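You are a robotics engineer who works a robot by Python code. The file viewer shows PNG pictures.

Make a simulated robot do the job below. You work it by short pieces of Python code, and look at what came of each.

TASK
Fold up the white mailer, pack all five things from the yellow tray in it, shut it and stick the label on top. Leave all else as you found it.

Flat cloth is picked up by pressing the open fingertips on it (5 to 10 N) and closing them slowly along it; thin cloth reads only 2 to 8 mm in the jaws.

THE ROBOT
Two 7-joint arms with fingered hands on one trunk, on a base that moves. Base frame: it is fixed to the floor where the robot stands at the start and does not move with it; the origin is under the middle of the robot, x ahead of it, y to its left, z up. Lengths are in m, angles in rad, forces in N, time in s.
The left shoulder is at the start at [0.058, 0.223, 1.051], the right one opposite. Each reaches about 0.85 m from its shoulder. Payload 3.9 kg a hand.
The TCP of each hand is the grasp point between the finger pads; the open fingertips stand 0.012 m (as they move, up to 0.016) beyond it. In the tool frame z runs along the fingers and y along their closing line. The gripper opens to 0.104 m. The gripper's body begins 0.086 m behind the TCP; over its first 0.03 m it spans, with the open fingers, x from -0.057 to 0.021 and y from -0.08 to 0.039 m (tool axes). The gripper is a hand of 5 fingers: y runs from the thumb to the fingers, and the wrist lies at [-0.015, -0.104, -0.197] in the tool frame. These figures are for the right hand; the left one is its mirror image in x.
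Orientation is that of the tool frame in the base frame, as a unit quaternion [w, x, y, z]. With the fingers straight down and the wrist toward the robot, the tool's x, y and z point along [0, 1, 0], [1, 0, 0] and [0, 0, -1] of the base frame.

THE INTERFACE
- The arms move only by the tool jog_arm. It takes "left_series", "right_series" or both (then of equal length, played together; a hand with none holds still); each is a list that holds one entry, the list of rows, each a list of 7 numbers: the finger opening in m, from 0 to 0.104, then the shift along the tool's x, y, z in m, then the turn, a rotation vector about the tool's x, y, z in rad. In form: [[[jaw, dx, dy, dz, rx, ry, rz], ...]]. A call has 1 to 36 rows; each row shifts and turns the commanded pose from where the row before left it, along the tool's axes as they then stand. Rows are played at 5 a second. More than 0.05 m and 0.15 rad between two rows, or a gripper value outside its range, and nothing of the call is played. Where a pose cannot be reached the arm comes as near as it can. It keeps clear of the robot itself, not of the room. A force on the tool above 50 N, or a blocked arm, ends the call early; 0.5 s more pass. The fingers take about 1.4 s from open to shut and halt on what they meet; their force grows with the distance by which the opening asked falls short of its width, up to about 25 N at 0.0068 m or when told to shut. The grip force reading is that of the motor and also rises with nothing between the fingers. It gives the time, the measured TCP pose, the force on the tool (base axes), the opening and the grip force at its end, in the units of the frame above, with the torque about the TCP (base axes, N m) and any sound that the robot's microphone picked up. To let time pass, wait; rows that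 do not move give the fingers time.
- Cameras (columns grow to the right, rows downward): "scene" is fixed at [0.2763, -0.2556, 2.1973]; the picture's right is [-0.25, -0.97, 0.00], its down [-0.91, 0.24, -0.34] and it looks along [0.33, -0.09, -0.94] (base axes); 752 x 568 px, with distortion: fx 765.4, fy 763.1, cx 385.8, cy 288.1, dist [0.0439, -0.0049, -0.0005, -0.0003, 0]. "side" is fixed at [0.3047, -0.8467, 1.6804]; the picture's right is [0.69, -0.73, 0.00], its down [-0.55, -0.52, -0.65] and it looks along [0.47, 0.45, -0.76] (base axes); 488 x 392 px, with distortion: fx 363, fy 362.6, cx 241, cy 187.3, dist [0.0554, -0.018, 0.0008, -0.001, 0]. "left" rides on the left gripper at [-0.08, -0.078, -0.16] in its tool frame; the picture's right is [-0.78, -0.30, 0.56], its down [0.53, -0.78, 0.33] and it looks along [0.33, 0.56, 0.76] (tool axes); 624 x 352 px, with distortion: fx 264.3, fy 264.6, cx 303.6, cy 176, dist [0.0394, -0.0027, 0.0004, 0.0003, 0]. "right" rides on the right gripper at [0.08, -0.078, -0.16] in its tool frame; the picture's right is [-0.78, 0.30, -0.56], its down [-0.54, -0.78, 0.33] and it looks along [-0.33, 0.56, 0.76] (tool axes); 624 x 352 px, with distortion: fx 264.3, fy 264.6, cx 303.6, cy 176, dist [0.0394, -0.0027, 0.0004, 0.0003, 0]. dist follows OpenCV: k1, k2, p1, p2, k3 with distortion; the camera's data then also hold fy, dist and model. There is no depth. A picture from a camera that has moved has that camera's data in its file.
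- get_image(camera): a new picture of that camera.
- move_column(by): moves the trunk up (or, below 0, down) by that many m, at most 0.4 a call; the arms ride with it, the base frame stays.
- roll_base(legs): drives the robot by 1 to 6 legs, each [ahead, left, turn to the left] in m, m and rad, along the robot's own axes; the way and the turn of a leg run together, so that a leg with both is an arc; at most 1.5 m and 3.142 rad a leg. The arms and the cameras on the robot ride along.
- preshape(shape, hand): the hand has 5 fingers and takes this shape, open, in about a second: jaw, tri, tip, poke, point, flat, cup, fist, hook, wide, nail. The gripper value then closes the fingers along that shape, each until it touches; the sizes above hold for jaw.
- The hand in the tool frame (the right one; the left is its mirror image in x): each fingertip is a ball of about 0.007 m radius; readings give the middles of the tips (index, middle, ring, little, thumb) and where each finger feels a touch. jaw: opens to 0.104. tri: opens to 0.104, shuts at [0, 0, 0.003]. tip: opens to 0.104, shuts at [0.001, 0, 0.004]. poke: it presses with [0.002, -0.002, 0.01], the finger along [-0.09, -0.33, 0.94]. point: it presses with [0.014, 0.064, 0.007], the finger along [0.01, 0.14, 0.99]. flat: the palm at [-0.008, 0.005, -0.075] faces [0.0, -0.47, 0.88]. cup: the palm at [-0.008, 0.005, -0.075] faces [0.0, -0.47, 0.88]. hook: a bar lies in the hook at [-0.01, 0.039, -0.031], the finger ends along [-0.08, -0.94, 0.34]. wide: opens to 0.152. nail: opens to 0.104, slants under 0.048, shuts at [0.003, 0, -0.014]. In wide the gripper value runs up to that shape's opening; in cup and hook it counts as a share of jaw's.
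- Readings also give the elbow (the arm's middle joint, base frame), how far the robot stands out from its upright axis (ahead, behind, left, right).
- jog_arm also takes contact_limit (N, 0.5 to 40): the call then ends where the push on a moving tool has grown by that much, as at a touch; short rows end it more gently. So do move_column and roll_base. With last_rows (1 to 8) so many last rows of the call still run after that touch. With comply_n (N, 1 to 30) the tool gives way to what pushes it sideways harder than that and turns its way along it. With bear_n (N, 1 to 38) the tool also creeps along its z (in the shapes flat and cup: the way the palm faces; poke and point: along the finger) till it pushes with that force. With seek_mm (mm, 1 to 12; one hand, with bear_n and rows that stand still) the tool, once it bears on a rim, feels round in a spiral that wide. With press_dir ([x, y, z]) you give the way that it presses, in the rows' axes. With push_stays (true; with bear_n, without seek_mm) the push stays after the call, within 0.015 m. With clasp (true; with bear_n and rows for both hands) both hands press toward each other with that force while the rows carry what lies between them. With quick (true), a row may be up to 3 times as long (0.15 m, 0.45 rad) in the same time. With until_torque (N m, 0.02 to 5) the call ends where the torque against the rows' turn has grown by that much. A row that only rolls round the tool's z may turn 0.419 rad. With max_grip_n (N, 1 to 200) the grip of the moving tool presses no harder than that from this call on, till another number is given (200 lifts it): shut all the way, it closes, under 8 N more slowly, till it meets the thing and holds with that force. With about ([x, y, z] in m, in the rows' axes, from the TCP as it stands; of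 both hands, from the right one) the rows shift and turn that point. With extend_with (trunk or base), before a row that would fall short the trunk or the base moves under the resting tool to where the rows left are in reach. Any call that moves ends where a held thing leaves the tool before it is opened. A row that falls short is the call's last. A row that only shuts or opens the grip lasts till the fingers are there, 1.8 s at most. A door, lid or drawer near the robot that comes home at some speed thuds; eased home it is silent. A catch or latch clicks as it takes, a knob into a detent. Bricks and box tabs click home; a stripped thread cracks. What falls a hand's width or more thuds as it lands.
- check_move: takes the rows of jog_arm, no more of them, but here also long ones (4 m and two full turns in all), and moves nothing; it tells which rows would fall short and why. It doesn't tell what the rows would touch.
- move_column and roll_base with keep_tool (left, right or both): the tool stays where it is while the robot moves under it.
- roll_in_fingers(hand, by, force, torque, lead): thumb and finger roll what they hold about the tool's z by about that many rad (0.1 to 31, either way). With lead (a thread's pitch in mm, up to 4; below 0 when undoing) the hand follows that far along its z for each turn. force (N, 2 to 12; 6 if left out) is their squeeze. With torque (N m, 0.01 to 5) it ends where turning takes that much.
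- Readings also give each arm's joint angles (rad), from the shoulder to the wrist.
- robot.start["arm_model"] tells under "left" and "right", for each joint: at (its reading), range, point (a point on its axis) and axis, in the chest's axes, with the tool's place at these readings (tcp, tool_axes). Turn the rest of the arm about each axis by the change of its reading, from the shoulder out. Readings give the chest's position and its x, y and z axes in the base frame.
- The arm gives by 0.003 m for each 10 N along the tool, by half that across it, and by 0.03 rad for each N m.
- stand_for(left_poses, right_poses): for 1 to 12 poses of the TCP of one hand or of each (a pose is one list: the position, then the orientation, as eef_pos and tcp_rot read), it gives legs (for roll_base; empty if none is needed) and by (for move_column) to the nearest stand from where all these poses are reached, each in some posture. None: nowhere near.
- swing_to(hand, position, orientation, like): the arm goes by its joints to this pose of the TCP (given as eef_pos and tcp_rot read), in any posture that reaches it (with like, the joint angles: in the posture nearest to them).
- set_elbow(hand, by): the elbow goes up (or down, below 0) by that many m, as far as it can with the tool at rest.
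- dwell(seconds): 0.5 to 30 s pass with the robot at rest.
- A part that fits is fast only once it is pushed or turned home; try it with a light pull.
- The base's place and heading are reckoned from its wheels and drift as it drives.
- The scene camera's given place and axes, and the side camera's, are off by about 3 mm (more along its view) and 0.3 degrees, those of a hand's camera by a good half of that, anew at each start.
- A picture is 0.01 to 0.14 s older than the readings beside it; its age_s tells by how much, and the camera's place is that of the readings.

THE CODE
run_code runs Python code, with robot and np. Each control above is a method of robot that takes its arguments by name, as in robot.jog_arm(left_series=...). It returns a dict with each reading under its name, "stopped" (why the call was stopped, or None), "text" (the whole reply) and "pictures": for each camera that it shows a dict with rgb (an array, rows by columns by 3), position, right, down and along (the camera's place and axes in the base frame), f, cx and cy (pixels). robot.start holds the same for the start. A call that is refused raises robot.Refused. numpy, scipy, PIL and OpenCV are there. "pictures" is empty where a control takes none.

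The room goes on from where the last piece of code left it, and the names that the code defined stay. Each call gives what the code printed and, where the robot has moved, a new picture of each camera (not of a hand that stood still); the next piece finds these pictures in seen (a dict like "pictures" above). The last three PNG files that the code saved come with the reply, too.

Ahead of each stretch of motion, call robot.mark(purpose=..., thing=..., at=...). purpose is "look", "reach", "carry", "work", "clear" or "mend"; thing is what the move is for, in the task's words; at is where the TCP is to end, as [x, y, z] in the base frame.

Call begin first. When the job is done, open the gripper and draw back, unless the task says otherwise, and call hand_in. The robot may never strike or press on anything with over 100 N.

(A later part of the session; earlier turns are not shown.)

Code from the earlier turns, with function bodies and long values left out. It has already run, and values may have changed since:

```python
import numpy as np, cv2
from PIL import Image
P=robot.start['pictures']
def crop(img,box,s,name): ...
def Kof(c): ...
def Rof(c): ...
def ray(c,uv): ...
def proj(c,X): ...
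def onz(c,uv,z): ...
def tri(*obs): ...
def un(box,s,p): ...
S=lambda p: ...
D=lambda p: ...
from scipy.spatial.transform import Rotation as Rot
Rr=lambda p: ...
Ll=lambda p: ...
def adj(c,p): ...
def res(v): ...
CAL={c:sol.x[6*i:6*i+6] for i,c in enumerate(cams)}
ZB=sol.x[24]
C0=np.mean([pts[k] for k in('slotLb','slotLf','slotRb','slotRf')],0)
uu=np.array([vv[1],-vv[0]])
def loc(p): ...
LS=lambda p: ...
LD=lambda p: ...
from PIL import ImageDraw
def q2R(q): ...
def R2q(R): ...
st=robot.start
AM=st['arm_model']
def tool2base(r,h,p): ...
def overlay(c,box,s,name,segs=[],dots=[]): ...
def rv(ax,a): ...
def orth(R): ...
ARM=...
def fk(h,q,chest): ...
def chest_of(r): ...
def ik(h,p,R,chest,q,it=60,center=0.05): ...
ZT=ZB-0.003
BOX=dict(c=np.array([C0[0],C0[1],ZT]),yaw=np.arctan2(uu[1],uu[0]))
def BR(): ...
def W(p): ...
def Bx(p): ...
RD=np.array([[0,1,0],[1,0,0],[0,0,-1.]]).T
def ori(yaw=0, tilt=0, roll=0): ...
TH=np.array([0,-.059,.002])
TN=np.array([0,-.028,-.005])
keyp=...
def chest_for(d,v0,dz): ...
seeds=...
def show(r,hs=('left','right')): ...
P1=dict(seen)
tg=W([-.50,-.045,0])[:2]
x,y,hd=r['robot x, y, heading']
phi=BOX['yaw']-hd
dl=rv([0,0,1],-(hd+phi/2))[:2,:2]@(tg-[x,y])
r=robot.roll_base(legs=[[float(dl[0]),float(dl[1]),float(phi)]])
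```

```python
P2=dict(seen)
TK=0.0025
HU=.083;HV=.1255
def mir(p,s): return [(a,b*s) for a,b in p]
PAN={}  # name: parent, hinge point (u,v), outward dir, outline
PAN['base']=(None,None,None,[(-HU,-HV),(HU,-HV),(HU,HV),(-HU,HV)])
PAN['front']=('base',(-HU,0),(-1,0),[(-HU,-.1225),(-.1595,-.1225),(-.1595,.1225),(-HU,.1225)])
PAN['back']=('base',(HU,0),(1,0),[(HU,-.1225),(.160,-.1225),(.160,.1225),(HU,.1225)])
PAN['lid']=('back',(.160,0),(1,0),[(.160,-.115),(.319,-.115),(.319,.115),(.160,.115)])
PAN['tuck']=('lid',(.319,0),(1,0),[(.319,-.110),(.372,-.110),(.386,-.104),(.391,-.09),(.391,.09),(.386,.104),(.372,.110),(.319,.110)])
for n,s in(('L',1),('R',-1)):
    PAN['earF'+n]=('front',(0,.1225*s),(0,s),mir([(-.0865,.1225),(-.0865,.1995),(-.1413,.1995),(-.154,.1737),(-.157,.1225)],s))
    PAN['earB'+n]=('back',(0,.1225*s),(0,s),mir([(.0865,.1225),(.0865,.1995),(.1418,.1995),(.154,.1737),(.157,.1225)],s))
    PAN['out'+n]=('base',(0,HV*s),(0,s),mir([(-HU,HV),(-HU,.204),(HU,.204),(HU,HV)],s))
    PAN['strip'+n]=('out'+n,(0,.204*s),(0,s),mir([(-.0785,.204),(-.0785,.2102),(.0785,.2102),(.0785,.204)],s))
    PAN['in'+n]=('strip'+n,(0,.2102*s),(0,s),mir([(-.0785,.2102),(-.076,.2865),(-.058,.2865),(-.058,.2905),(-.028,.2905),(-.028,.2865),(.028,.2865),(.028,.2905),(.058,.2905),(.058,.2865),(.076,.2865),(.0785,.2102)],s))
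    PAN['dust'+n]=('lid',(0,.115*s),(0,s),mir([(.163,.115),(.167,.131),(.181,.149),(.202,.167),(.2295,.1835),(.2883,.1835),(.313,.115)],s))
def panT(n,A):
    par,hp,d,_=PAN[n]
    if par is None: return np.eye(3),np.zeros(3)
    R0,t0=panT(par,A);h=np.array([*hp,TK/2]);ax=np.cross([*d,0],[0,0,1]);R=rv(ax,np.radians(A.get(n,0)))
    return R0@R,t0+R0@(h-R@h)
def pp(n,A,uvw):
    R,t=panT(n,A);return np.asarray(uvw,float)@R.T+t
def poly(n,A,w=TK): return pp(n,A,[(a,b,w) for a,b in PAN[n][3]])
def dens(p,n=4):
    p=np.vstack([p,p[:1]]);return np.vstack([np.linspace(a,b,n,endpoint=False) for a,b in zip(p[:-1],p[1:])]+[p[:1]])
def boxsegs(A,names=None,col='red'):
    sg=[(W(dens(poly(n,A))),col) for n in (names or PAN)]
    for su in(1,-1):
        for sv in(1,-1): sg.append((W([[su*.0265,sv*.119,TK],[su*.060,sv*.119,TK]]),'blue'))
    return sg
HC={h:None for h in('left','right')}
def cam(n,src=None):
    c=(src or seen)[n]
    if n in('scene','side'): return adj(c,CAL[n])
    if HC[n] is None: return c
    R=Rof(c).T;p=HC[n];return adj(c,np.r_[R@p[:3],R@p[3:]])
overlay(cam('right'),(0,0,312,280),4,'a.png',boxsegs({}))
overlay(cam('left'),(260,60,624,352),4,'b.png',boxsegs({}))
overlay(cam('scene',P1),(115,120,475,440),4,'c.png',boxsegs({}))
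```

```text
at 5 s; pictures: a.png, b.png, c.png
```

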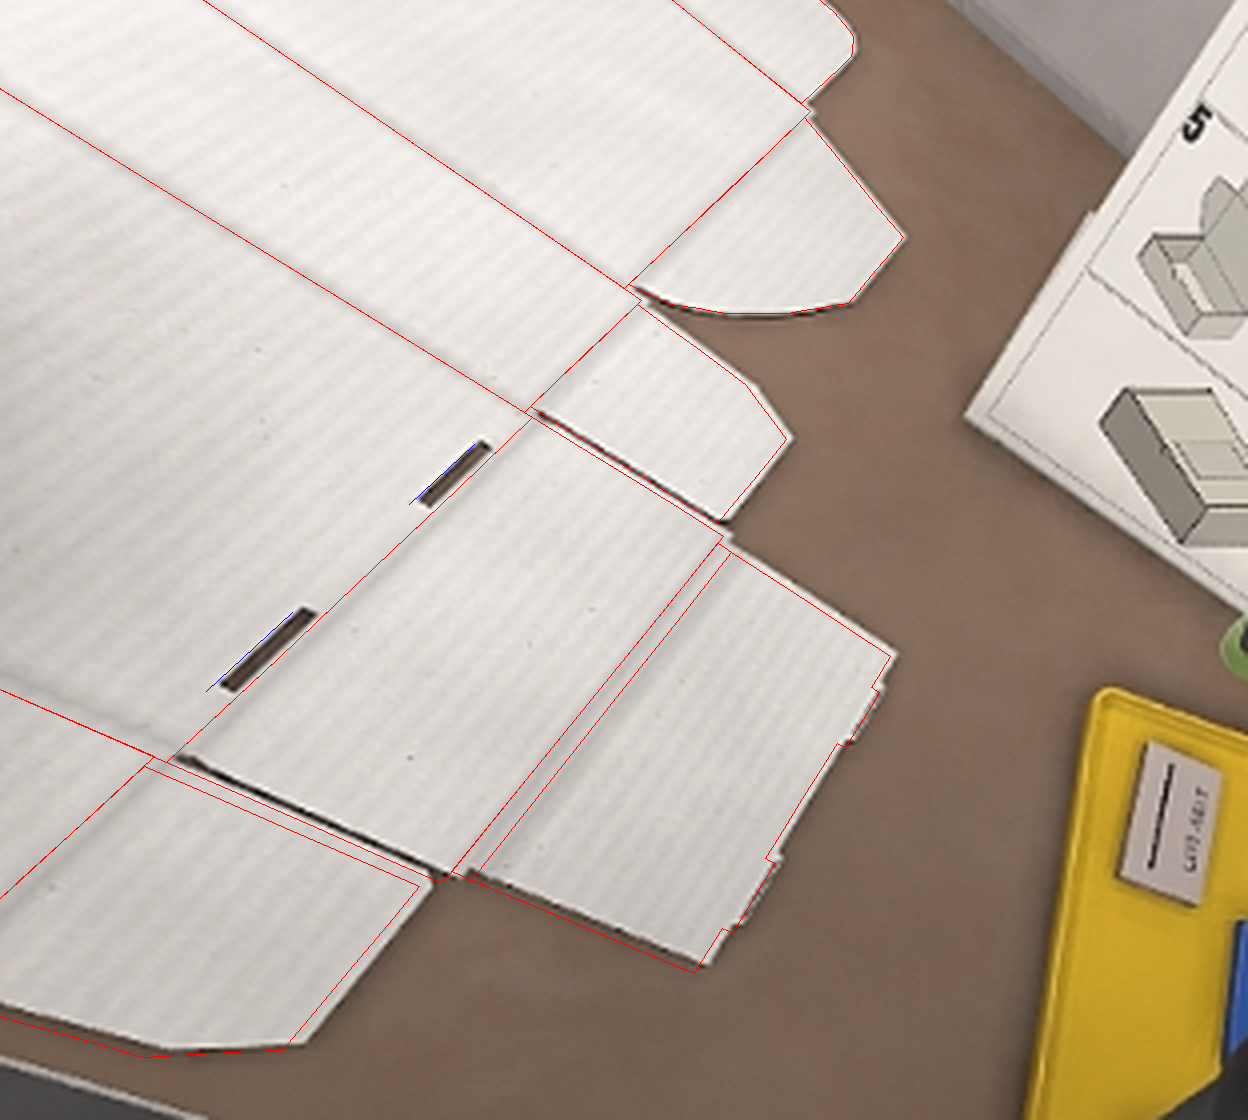

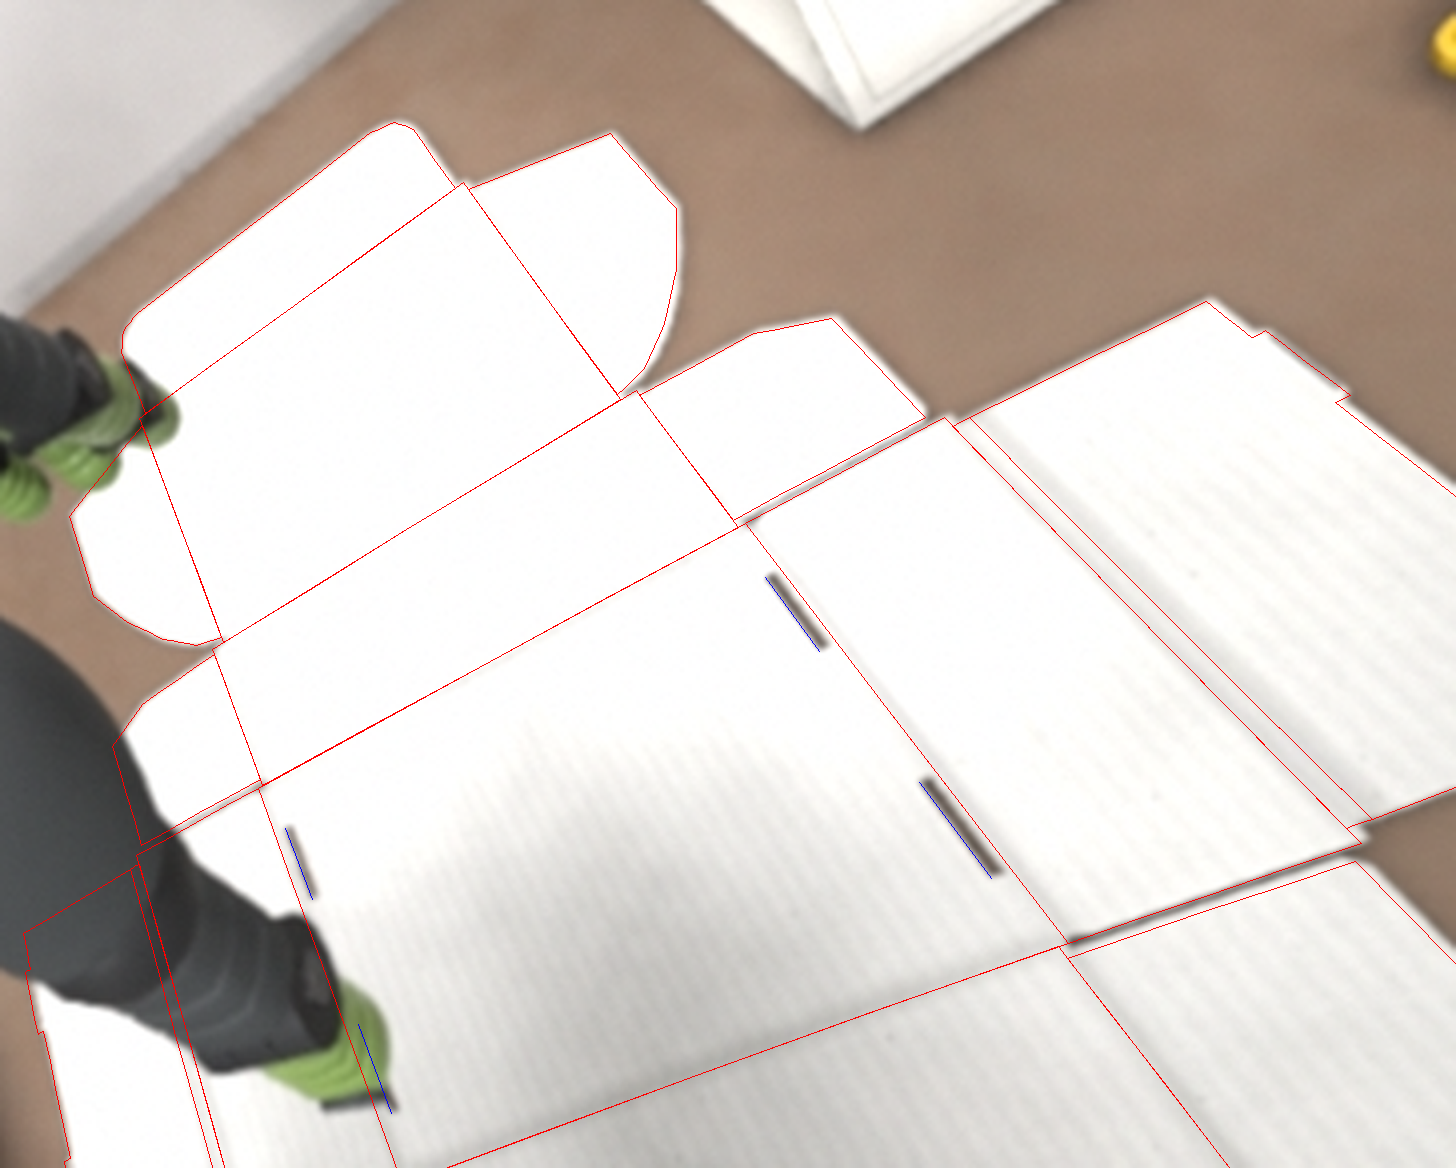

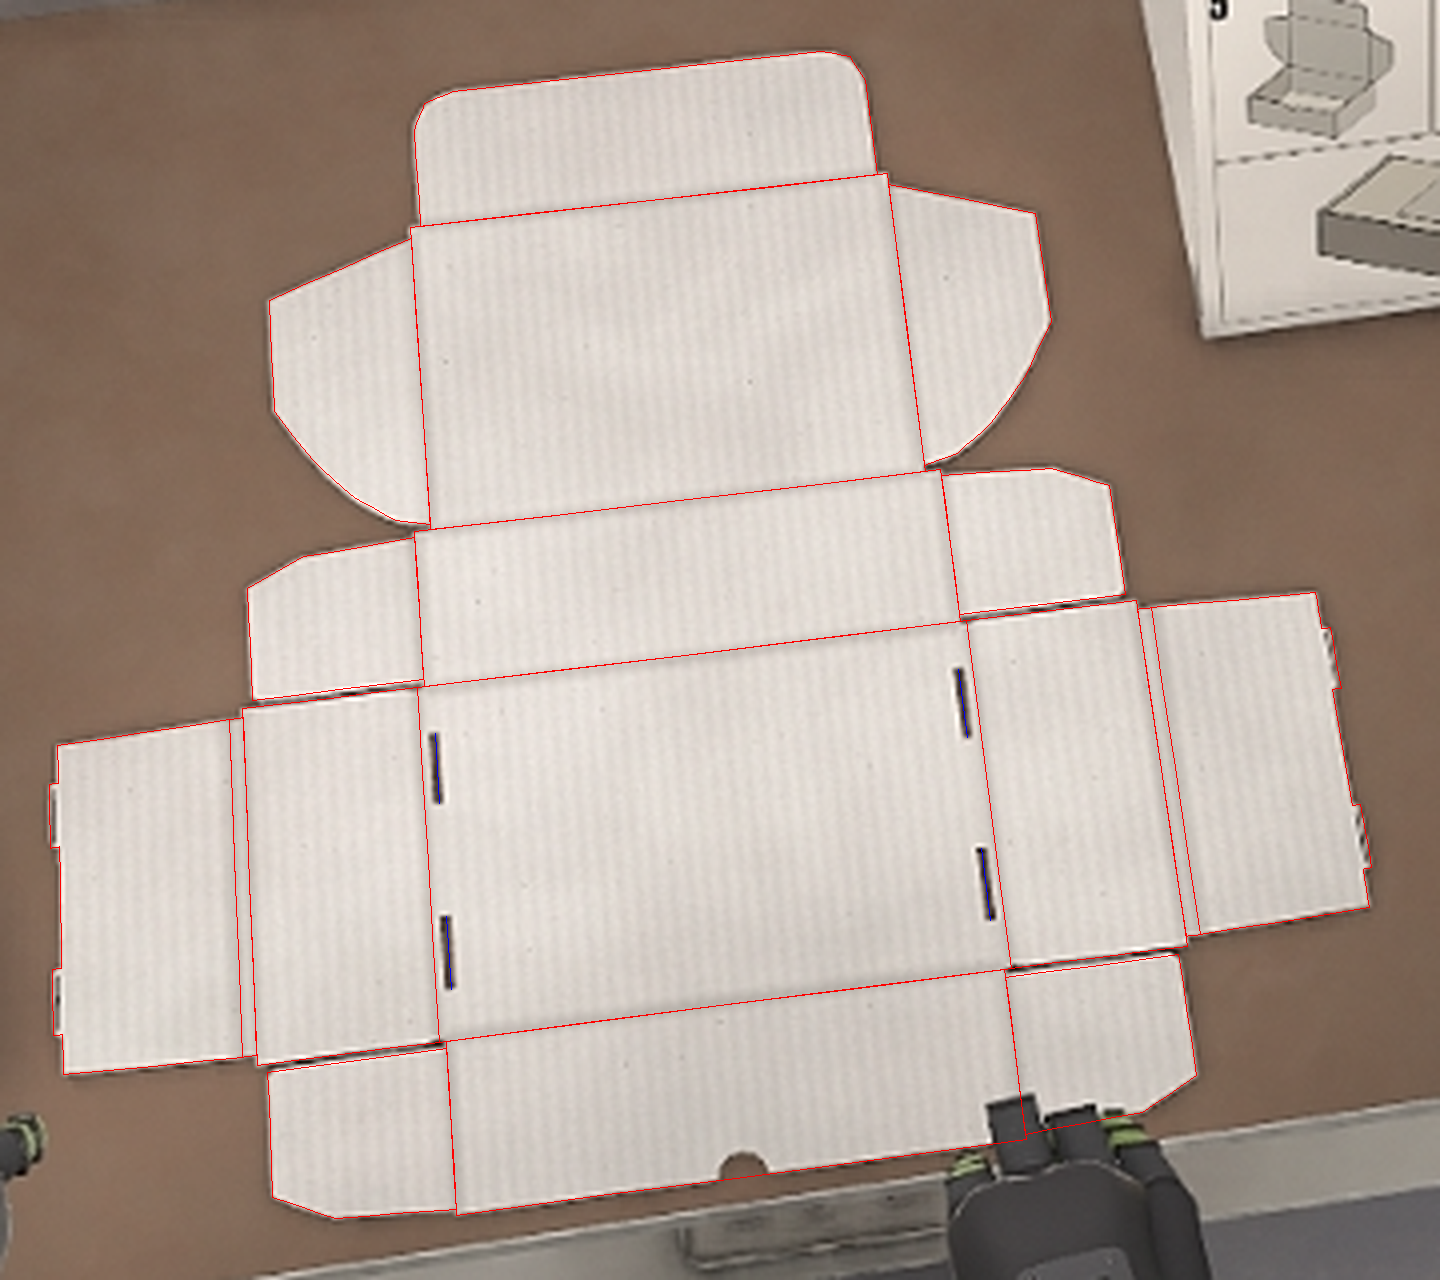

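```python
from scipy.spatial.transform import Slerp
from scipy.interpolate import PchipInterpolator
LAST={'r':r}
def pose(h,r=None):
    r=r or LAST['r'];return np.array(r[h+'_eef_pos']),q2R(r[h+'_tcp_rot'])
def mx(h,p):
    p=np.array(p,float)
    if h=='left': p[...,0]*=-1
    return p
def wp(p,R,off=(0,0,0),o=None):
    Rw=BR()@R;return (W(p)-Rw@np.asarray(off,float),Rw,o)
def sample(h,wps,step=.03,ang=.12,n=None,start=None,ease=True):
    p0,R0=start[:2] if start else pose(h); o0=start[2] if start else JAW[h]
    ps=[p0];Rs=[R0];os_=[o0]
    for p,R,o in wps: ps.append(p);Rs.append(R);os_.append(os_[-1] if o is None else o)
    d=[max(np.linalg.norm(ps[i+1]-ps[i])/step,np.linalg.norm(Rot.from_matrix(Rs[i].T@Rs[i+1]).as_rotvec())/ang,abs(os_[i+1]-os_[i])/.015,1e-3) for i in range(len(wps))]
    s=np.r_[0,np.cumsum(d)];N=n or int(np.ceil(s[-1]*(1.15 if ease else 1)))+(1 if ease else 0)
    t=np.arange(1,N+1)/N
    if ease:
        w=np.minimum(1,np.minimum(np.arange(1,N+1),np.arange(N,0,-1))/2.5);t=np.cumsum(w)/w.sum()
    t=np.clip(t*s[-1],0,s[-1])
    f=PchipInterpolator(s,np.array(ps)) if len(s)>2 else (lambda t:np.array([np.interp(t,s,np.array(ps)[:,i]) for i in range(3)]).T)
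    return list(zip(f(t),Slerp(s,Rot.from_matrix(Rs))(t).as_matrix(),np.interp(t,s,os_)))
def rows_of(h,poses,start=None):
    p,R=start[:2] if start else pose(h);out=[]
    for p1,R1,o in poses:
        out.append([float(np.clip(o,0,.152)),*map(float,R.T@(p1-p)),*map(float,Rot.from_matrix(R.T@R1).as_rotvec())]);p,R=p1,R1
    return out
JAW={'left':.104,'right':.104}
def series(plans):
    n=max(len(v) for v in plans.values())
    return {h+'_series':[rows_of(h,list(v)+[v[-1]]*(n-len(v)))] for h,v in plans.items()}
def chk(**plans):
    x=robot.check_move(**series(plans));print(x['text'][:900]);return x
def go(kw={},quiet=False,**plans):
    r=robot.jog_arm(**series(plans),**kw);LAST['r']=r
    for h,v in plans.items():
        JAW[h]=float(v[-1][2])
        p,R=pose(h);print(h,'miss mm',np.round((p-v[-1][0])@BR()*1e3,1),'deg %.1f'%np.degrees(np.linalg.norm(Rot.from_matrix(R.T@v[-1][1]).as_rotvec())))
    if not quiet: show(r)
    return r
def do(f,**k):
    r=getattr(robot,f)(**k);LAST['r']=r;return r
def tips(h,r=None):
    r=r or LAST['r'];return Bx(tool2base(r,h,np.array(r[h+'_fingertips'])))
def handS(h,o):
    y=o/2+.007;S=[(0,-y,.002,.009),(.001,-(.8*y+.009),-.013,.0095),(.002,-(.6*y+.02),-.03,.011),(.003,-(.4*y+.028),-.047,.013),(.004,-(.2*y+.035),-.065,.017),(.004,-.04,-.092,.02)]
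    for x0,x1,zt in((.012,.006,.003),(-.008,-.011,.004),(-.028,-.028,0),(-.046,-.043,-.015)):
        tip=np.array([x1,y,zt]);m=np.array([x0,.022,-.078]);pip=np.array([(x0+x1)/2,.03+.42*y,-.042+zt/2])
        for a in(0,.33,.66,1): S.append((*(tip+(pip-tip)*a),.008+.002*a))
        S.append((*((pip+m)/2),.011));S.append((*m,.012))
    for x in(.003,-.018,-.038):
        for a in(0,.33,.66,1): S.append((x,.012-.062*a,-.087-.04*a,.019))
    S+=[(-.015,-.071,-.153,.037),(-.015,-.104,-.197,.052),(.088,-.088,-.172,.024),(.05,-.08,-.165,.012)]
    S=np.array(S)
    if h=='left':S[:,0]*=-1
    return S
def drawS(c,box,s,name,items):
    im=Image.fromarray(c['rgb']).crop(box); im=im.resize((int(im.width*s),int(im.height*s)),Image.LANCZOS); d=ImageDraw.Draw(im)
    for p,R,S in items:
        X=p+S[:,:3]@R.T;uv=proj(c,X);z=(X-c['position'])@c['along']
        for (u,v),zz,rr in zip(uv,z,S[:,3]):
            u=(u+.5-box[0])*s;v=(v+.5-box[1])*s;k=rr/zz*c['f']*s;d.ellipse((u-k,v-k,u+k,v+k),outline='red')
    im.save(name)
drawS(cam('side'),(40,0,280,230),5,'a.png',[(*pose(h),handS(h,.104)) for h in('left','right')])
Lhold=[wp([-.005,.06,.10],ori(-80),o=.07),wp([-.005,.062,.024],ori(-90),o=.07)]
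pl=sample('left',Lhold);print(len(pl));chk(left=pl)
Rpre=[wp([-.25,-.17,-.005],ori(35,50),(0,-.042,.002),o=.07)]
pr=sample('right',Rpre);print(len(pr));chk(right=pr)
for s0 in seeds['right']+[[0,.4,-.7,2.3,-.3,-1.2,.5]]:
    x=ik('right',*Rpre[0][:2],chest_of(r),s0);print(np.round(x[0],2),x[1:4],Bx(x[4][3]))
```

```text
18
every row is in reach
left fingertips at the last pose, as now bent (base frame): [[0.7, -0.199, 0.903], [0.717, -0.202, 0.902], [0.734, -0.205, 0.906], [0.749, -0.204, 0.925], [0.721, -0.084, 0.904]]
14
right hand would fall short: row 5, 6, 7, 8, 9, 10, 11, 12, 13, 14 (row 5: joint 4 at its end (1 is at the shoulder); short by 0.021 m and 0.07 rad; another posture of the arm reaches the last pose; with extend_with the robot looks for a place from which the rows are in reach)
right fingertips at the last pose, as now bent (base frame): [[0.496, -0.305, 0.953], [0.505, -0.32, 0.953], [0.51, -0.336, 0.956], [0.503, -0.357, 0.967], [0.431, -0.346, 0.864]]
[-0.73  0.6  -0.2   2.46  1.02 -0.06 -0.76] (np.float64(2.0014830212433605e-16), np.float64(2.5670834722288986e-16), np.float64(0.04969530287299362)) [-0.6568 -0.4511  0.0969]
[-0.72  0.65 -0.24  2.46 -0.28 -0.03  0.55] (np.float64(4.611102534756203e-16), np.float64(4.546681894359721e-16), np.float64(0.049794129032370016)) [-0.6468 -0.4656  0.1018]
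[-0.71  0.66 -0.25  2.46 -0.52 -0.04  0.8 ] (np.float64(2.7194799110210365e-16), np.float64(2.729710771485449e-16), np.float64(0.04980480222035899)) [-0.6452 -0.4677  0.1026]
at 5 s; pictures: scene, side, a.png
```

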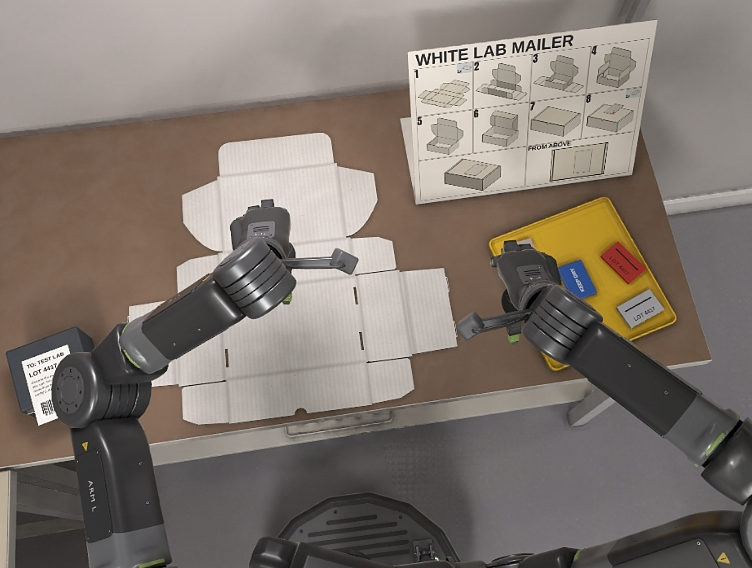

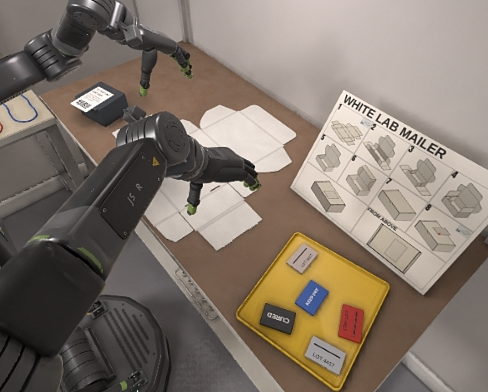

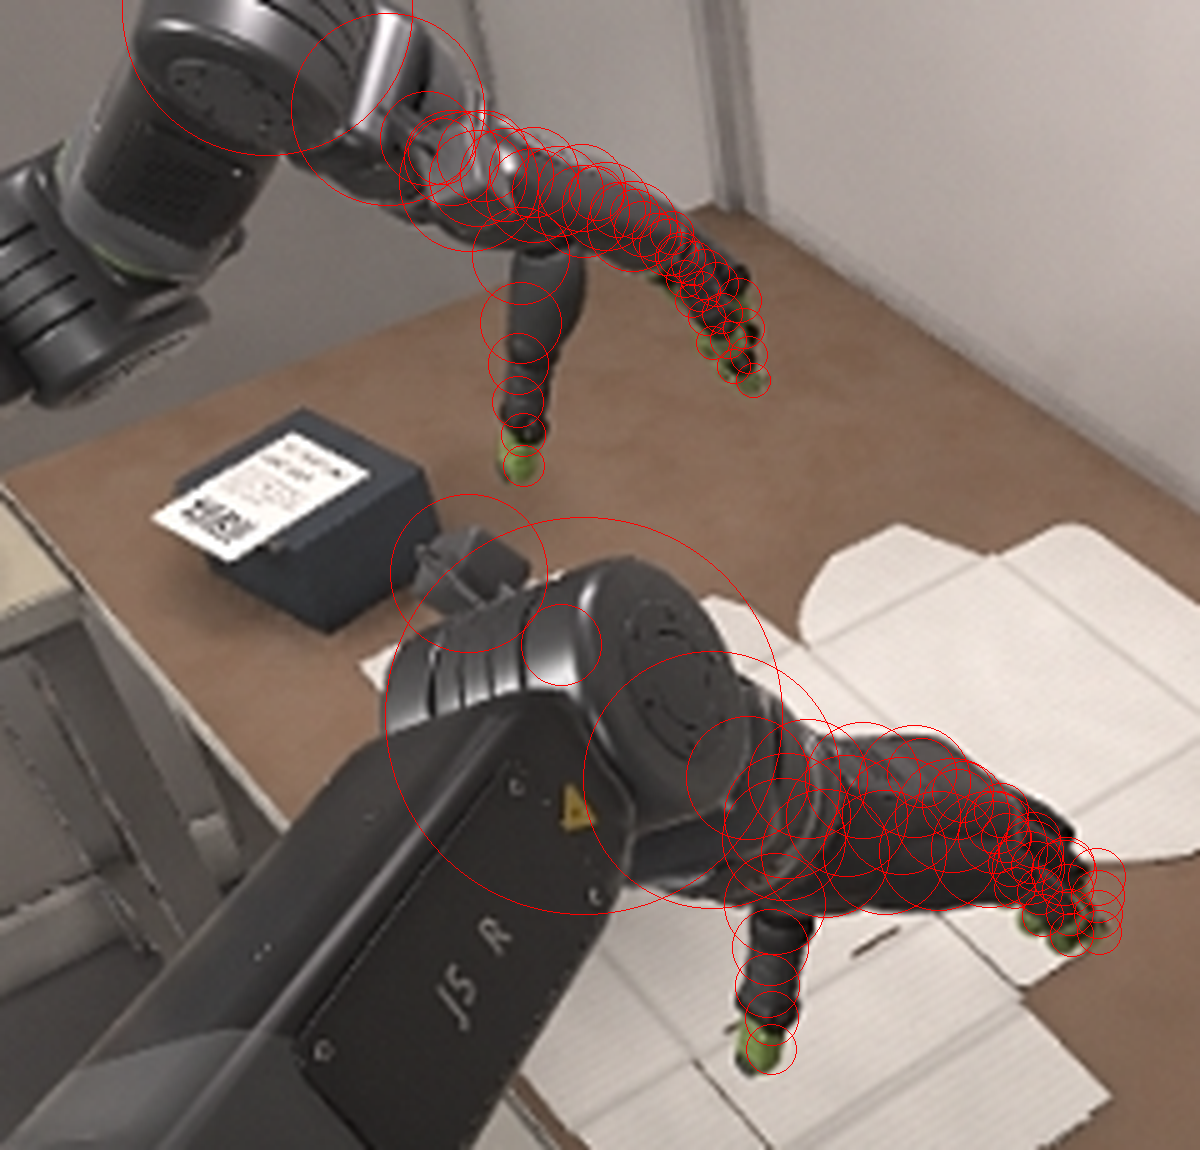

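```python
TH7=(0,-.042,.002)
Rpre=[wp([-.13,-.22,.13],ori(30,20),TH7,o=.08),wp([-.225,-.15,.03],ori(50,48),TH7,o=.07)]
pl=sample('left',Lhold,n=18);pr=sample('right',Rpre,n=18)
x=chk(left=pl,right=pr)
def hh(a,b):
    Sa=handS('left',a[2]);Sb=handS('right',b[2]);Xa=a[0]+Sa[:,:3]@a[1].T;Xb=b[0]+Sb[:,:3]@b[1].T
    return (np.linalg.norm(Xa[:,None]-Xb[None],axis=2)-Sa[:,3][:,None]-Sb[:,3][None]).min()
print(np.round([hh(a,b) for a,b in zip(pl,pr)],3))
if 'every row is in reach' in x['text']:
    robot.mark(purpose='reach',thing='white mailer',at=list(map(float,pl[-1][0])))
    r=go(left=pl,right=pr)
```

```text
right hand would fall short: row 14, 15, 16, 17 (row 14: joint 1, 4 at its end (1 is at the shoulder); short by 0.021 m and 0.07 rad; another posture of the arm reaches the last pose; with extend_with the robot looks for a place from which the rows are in reach)
left fingertips at the last pose, as now bent (base frame): [[0.7, -0.199, 0.903], [0.717, -0.202, 0.902], [0.734, -0.205, 0.906], [0.749, -0.204, 0.925], [0.721, -0.084, 0.904]]
right fingertips at the last pose, as now bent (base frame): [[0.514, -0.274, 0.986], [0.526, -0.286, 0.986], [0.536, -0.3, 0.989], [0.534, -0.322, 1.0], [0.46, -0.332, 0.9]]
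[0.121 0.131 0.146 0.161 0.177 0.194 0.211 0.2   0.189 0.178 0.17  0.164 0.162 0.163 0.169 0.177 0.187 0.192]
at 5 s; pictures: scene, side
```

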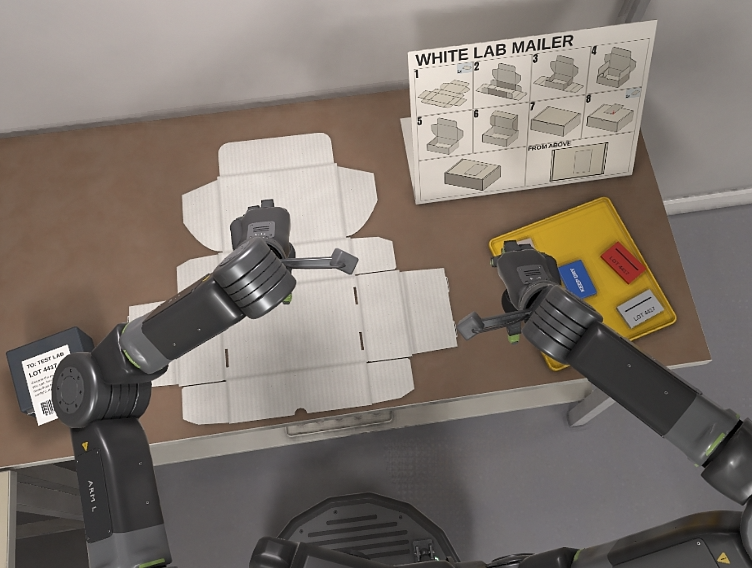

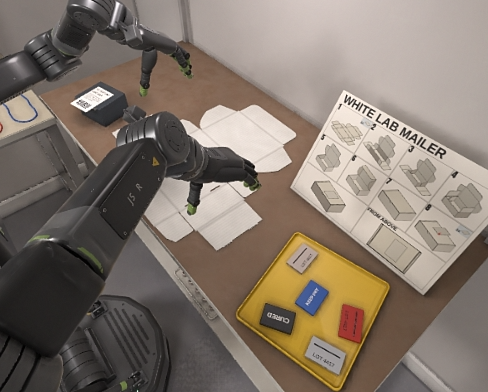

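```python
robot.mark(purpose='reach',thing='white mailer',at=list(map(float,pl[-1][0])))
r=go(left=pl)
def still(h,n,o=None): return [[JAW[h] if o is None else o,0,0,0,0,0,0] for _ in range(n)]
r=do('jog_arm',left_series=[[[.07,0,0,.004,0,0,0]]*6],contact_limit=3);show(r,['left']);print(tips('left'))
```

```text
left miss mm [1.9 2.1 3.5] deg 0.4
t 9.5 stopped: None
left box [-0.0031  0.0641  0.0275] F [ 0.2 -0.4 -0.3] w 0.0716 g 0.1 q [ 1.05  0.59 -0.95  1.46  1.57 -1.36 -0.89]
right box [-0.0822 -0.3309  0.2766] F [0.2 0.6 0.4] w 0.1033 g 0.0 q [-0.14  2.25  0.43  2.11  1.76 -0.94  0.88]
  | left joints allow a turn about the tool's z of: [2.269, -3.491]
t 10.9 stopped: stopped in row 5 (left hand): the force on the tool changed by as much as was asked; the commanded pose now lies on the row's line, as far along as the tool got
left box [-0.0027  0.0624  0.014 ] F [-0.4  0.2  0.8] w 0.0715 g 0.1 q [ 1.03  0.58 -0.95  1.45  1.56 -1.35 -0.91]
  | left_touch: [-, [0.0073, 0.042, 0.0128], -, -, -]
  | left joints allow a turn about the tool's z of: [2.269, -2.269]
  | stopped in row 5 (left hand): the force on the tool changed by as much as was asked; the commanded pose now lies on the row's line, as far along as the tool got
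[[-0.0081  0.0201  0.0094]
 [ 0.0083  0.02    0.0107]
 [ 0.0249  0.0201  0.0129]
 [ 0.0405  0.0172  0.0272]
 [-0.0029  0.1051  0.0107]]
at 11 s; pictures: scene, left, side
```

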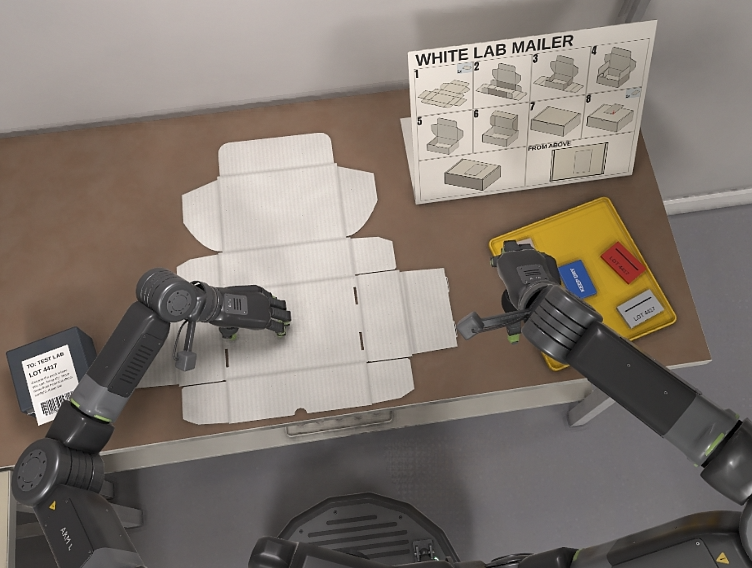

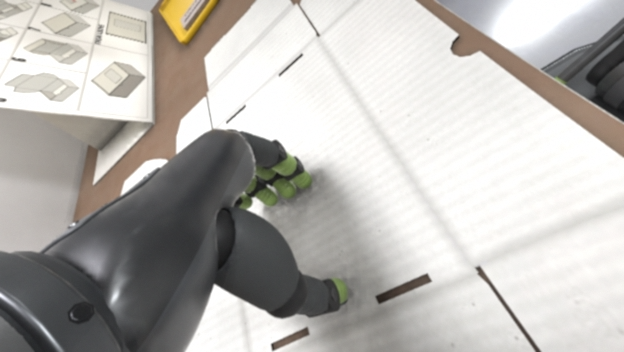

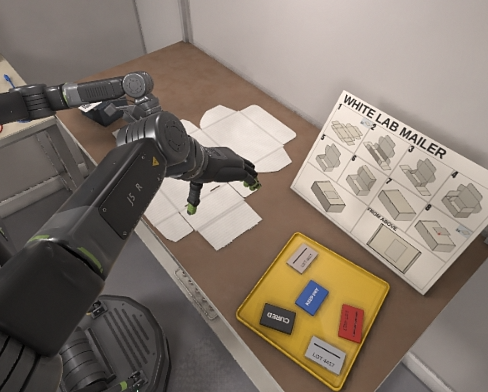

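```python
P3=dict(seen); r3=r
p,R=pose('left'); d=BR()@[-.045,-.045,0]
pl=[(p,R,.07)]*3+[(p+d*a,R,.07) for a in(.06,.16,.29,.43,.57,.71,.84,.94,1,1,1)]
robot.mark(purpose='work',thing='white mailer',at=list(map(float,p+d)))
r=go(dict(bear_n=7,push_stays=True),left=pl);print(tips('left'))
```

```text
left miss mm [ 1.5 -0.3 -0.9] deg 0.4
t 14.3 stopped: None
left box [-0.0462  0.0171  0.0131] F [ 2.3 -1.2  8.1] w 0.0629 g 1.4 q [ 0.98  0.57 -0.98  1.65  1.48 -1.3  -0.71]
right box [-0.0827 -0.3312  0.2766] F [-0.2  0.3 -0.7] w 0.1033 g 0.1 q [-0.14  2.25  0.43  2.11  1.76 -0.93  0.88]
  | left_mean force: [1.75, 0.26, 8.51]
  | left_still pressing with: 7
  | left_touch: [[-0.0093, 0.0403, 0.012], -, -, -, [-0.0029, -0.0405, 0.0119]]
  | right_mean force: [0.09, 0.18, 0.06]
  | left joints allow a turn about the tool's z of: [2.443, -3.316]
[[-0.0526 -0.0216  0.0097]
 [-0.0352 -0.0237  0.0098]
 [-0.0185 -0.0252  0.0122]
 [-0.003  -0.0281  0.0266]
 [-0.0463  0.054   0.0096]]
at 14 s; pictures: scene, left, side
```

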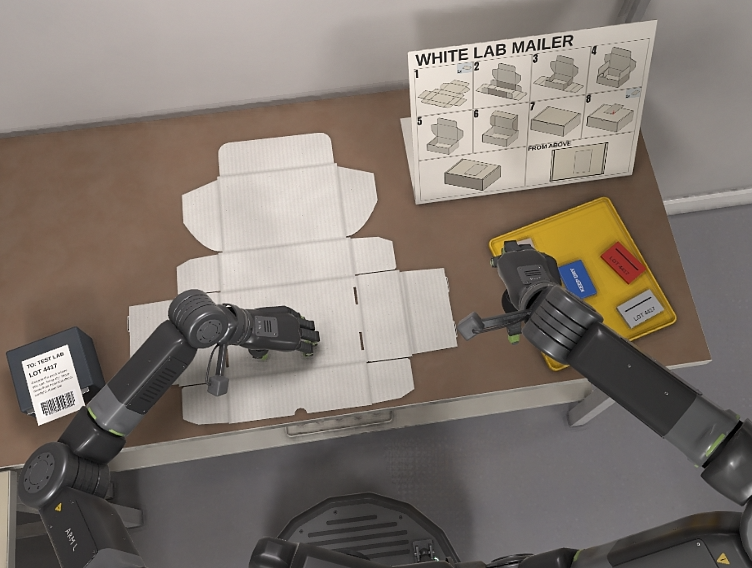

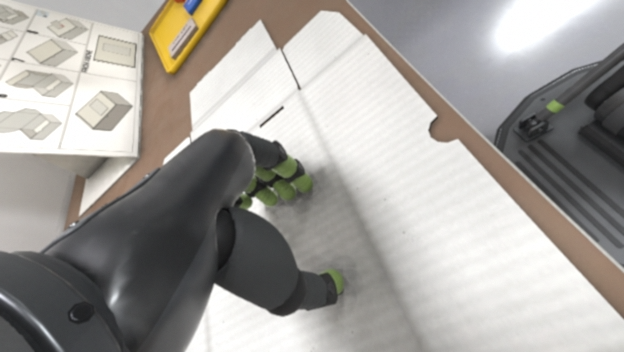

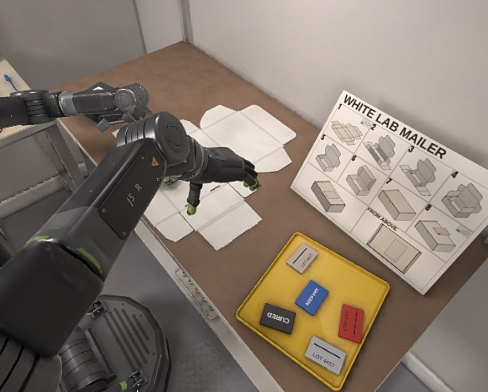

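```python
P4=dict(seen); r4=r
def toolgrid(r,h,x,ys,zs):
    sg=[]
    for y in ys: sg.append((tool2base(r,h,[[x,y,zs[0]],[x,y,zs[-1]]]),'yellow'))
    for z in zs: sg.append((tool2base(r,h,[[x,ys[0],z],[x,ys[-1],z]]),'red'))
    return sg
overlay(cam('right',P),(235,255,335,345),12,'a.png',toolgrid(st,'right',0,[-.08,-.07,-.06,-.05,-.04],[-.03,-.02,-.01,0,.01]),list(tool2base(st,'right',st['right_fingertips'])))
overlay(cam('left',P3),(270,250,370,335),12,'b.png',toolgrid(r3,'left',0,[-.07,-.06,-.05,-.04,-.03],[-.03,-.02,-.01,0,.01]),list(tool2base(r3,'left',r3['left_fingertips'])))
overlay(cam('left',P3),(150,0,624,352),3,'c.png',boxsegs({}))
print(r3['left_fingertips'],r4['left_fingertips'])
```

```text
[[-0.0054, 0.0423, 0.0044], [0.011, 0.0424, 0.0032], [0.0276, 0.0423, 0.0011], [0.0433, 0.0452, -0.0131], [-0.0002, -0.0427, 0.0034]] [[-0.0065, 0.0387, 0.0032], [0.0109, 0.0408, 0.0033], [0.0276, 0.0423, 0.0011], [0.0433, 0.0452, -0.0131], [-0.0001, -0.0369, 0.0036]]
at 14 s; pictures: a.png, b.png, c.png
```

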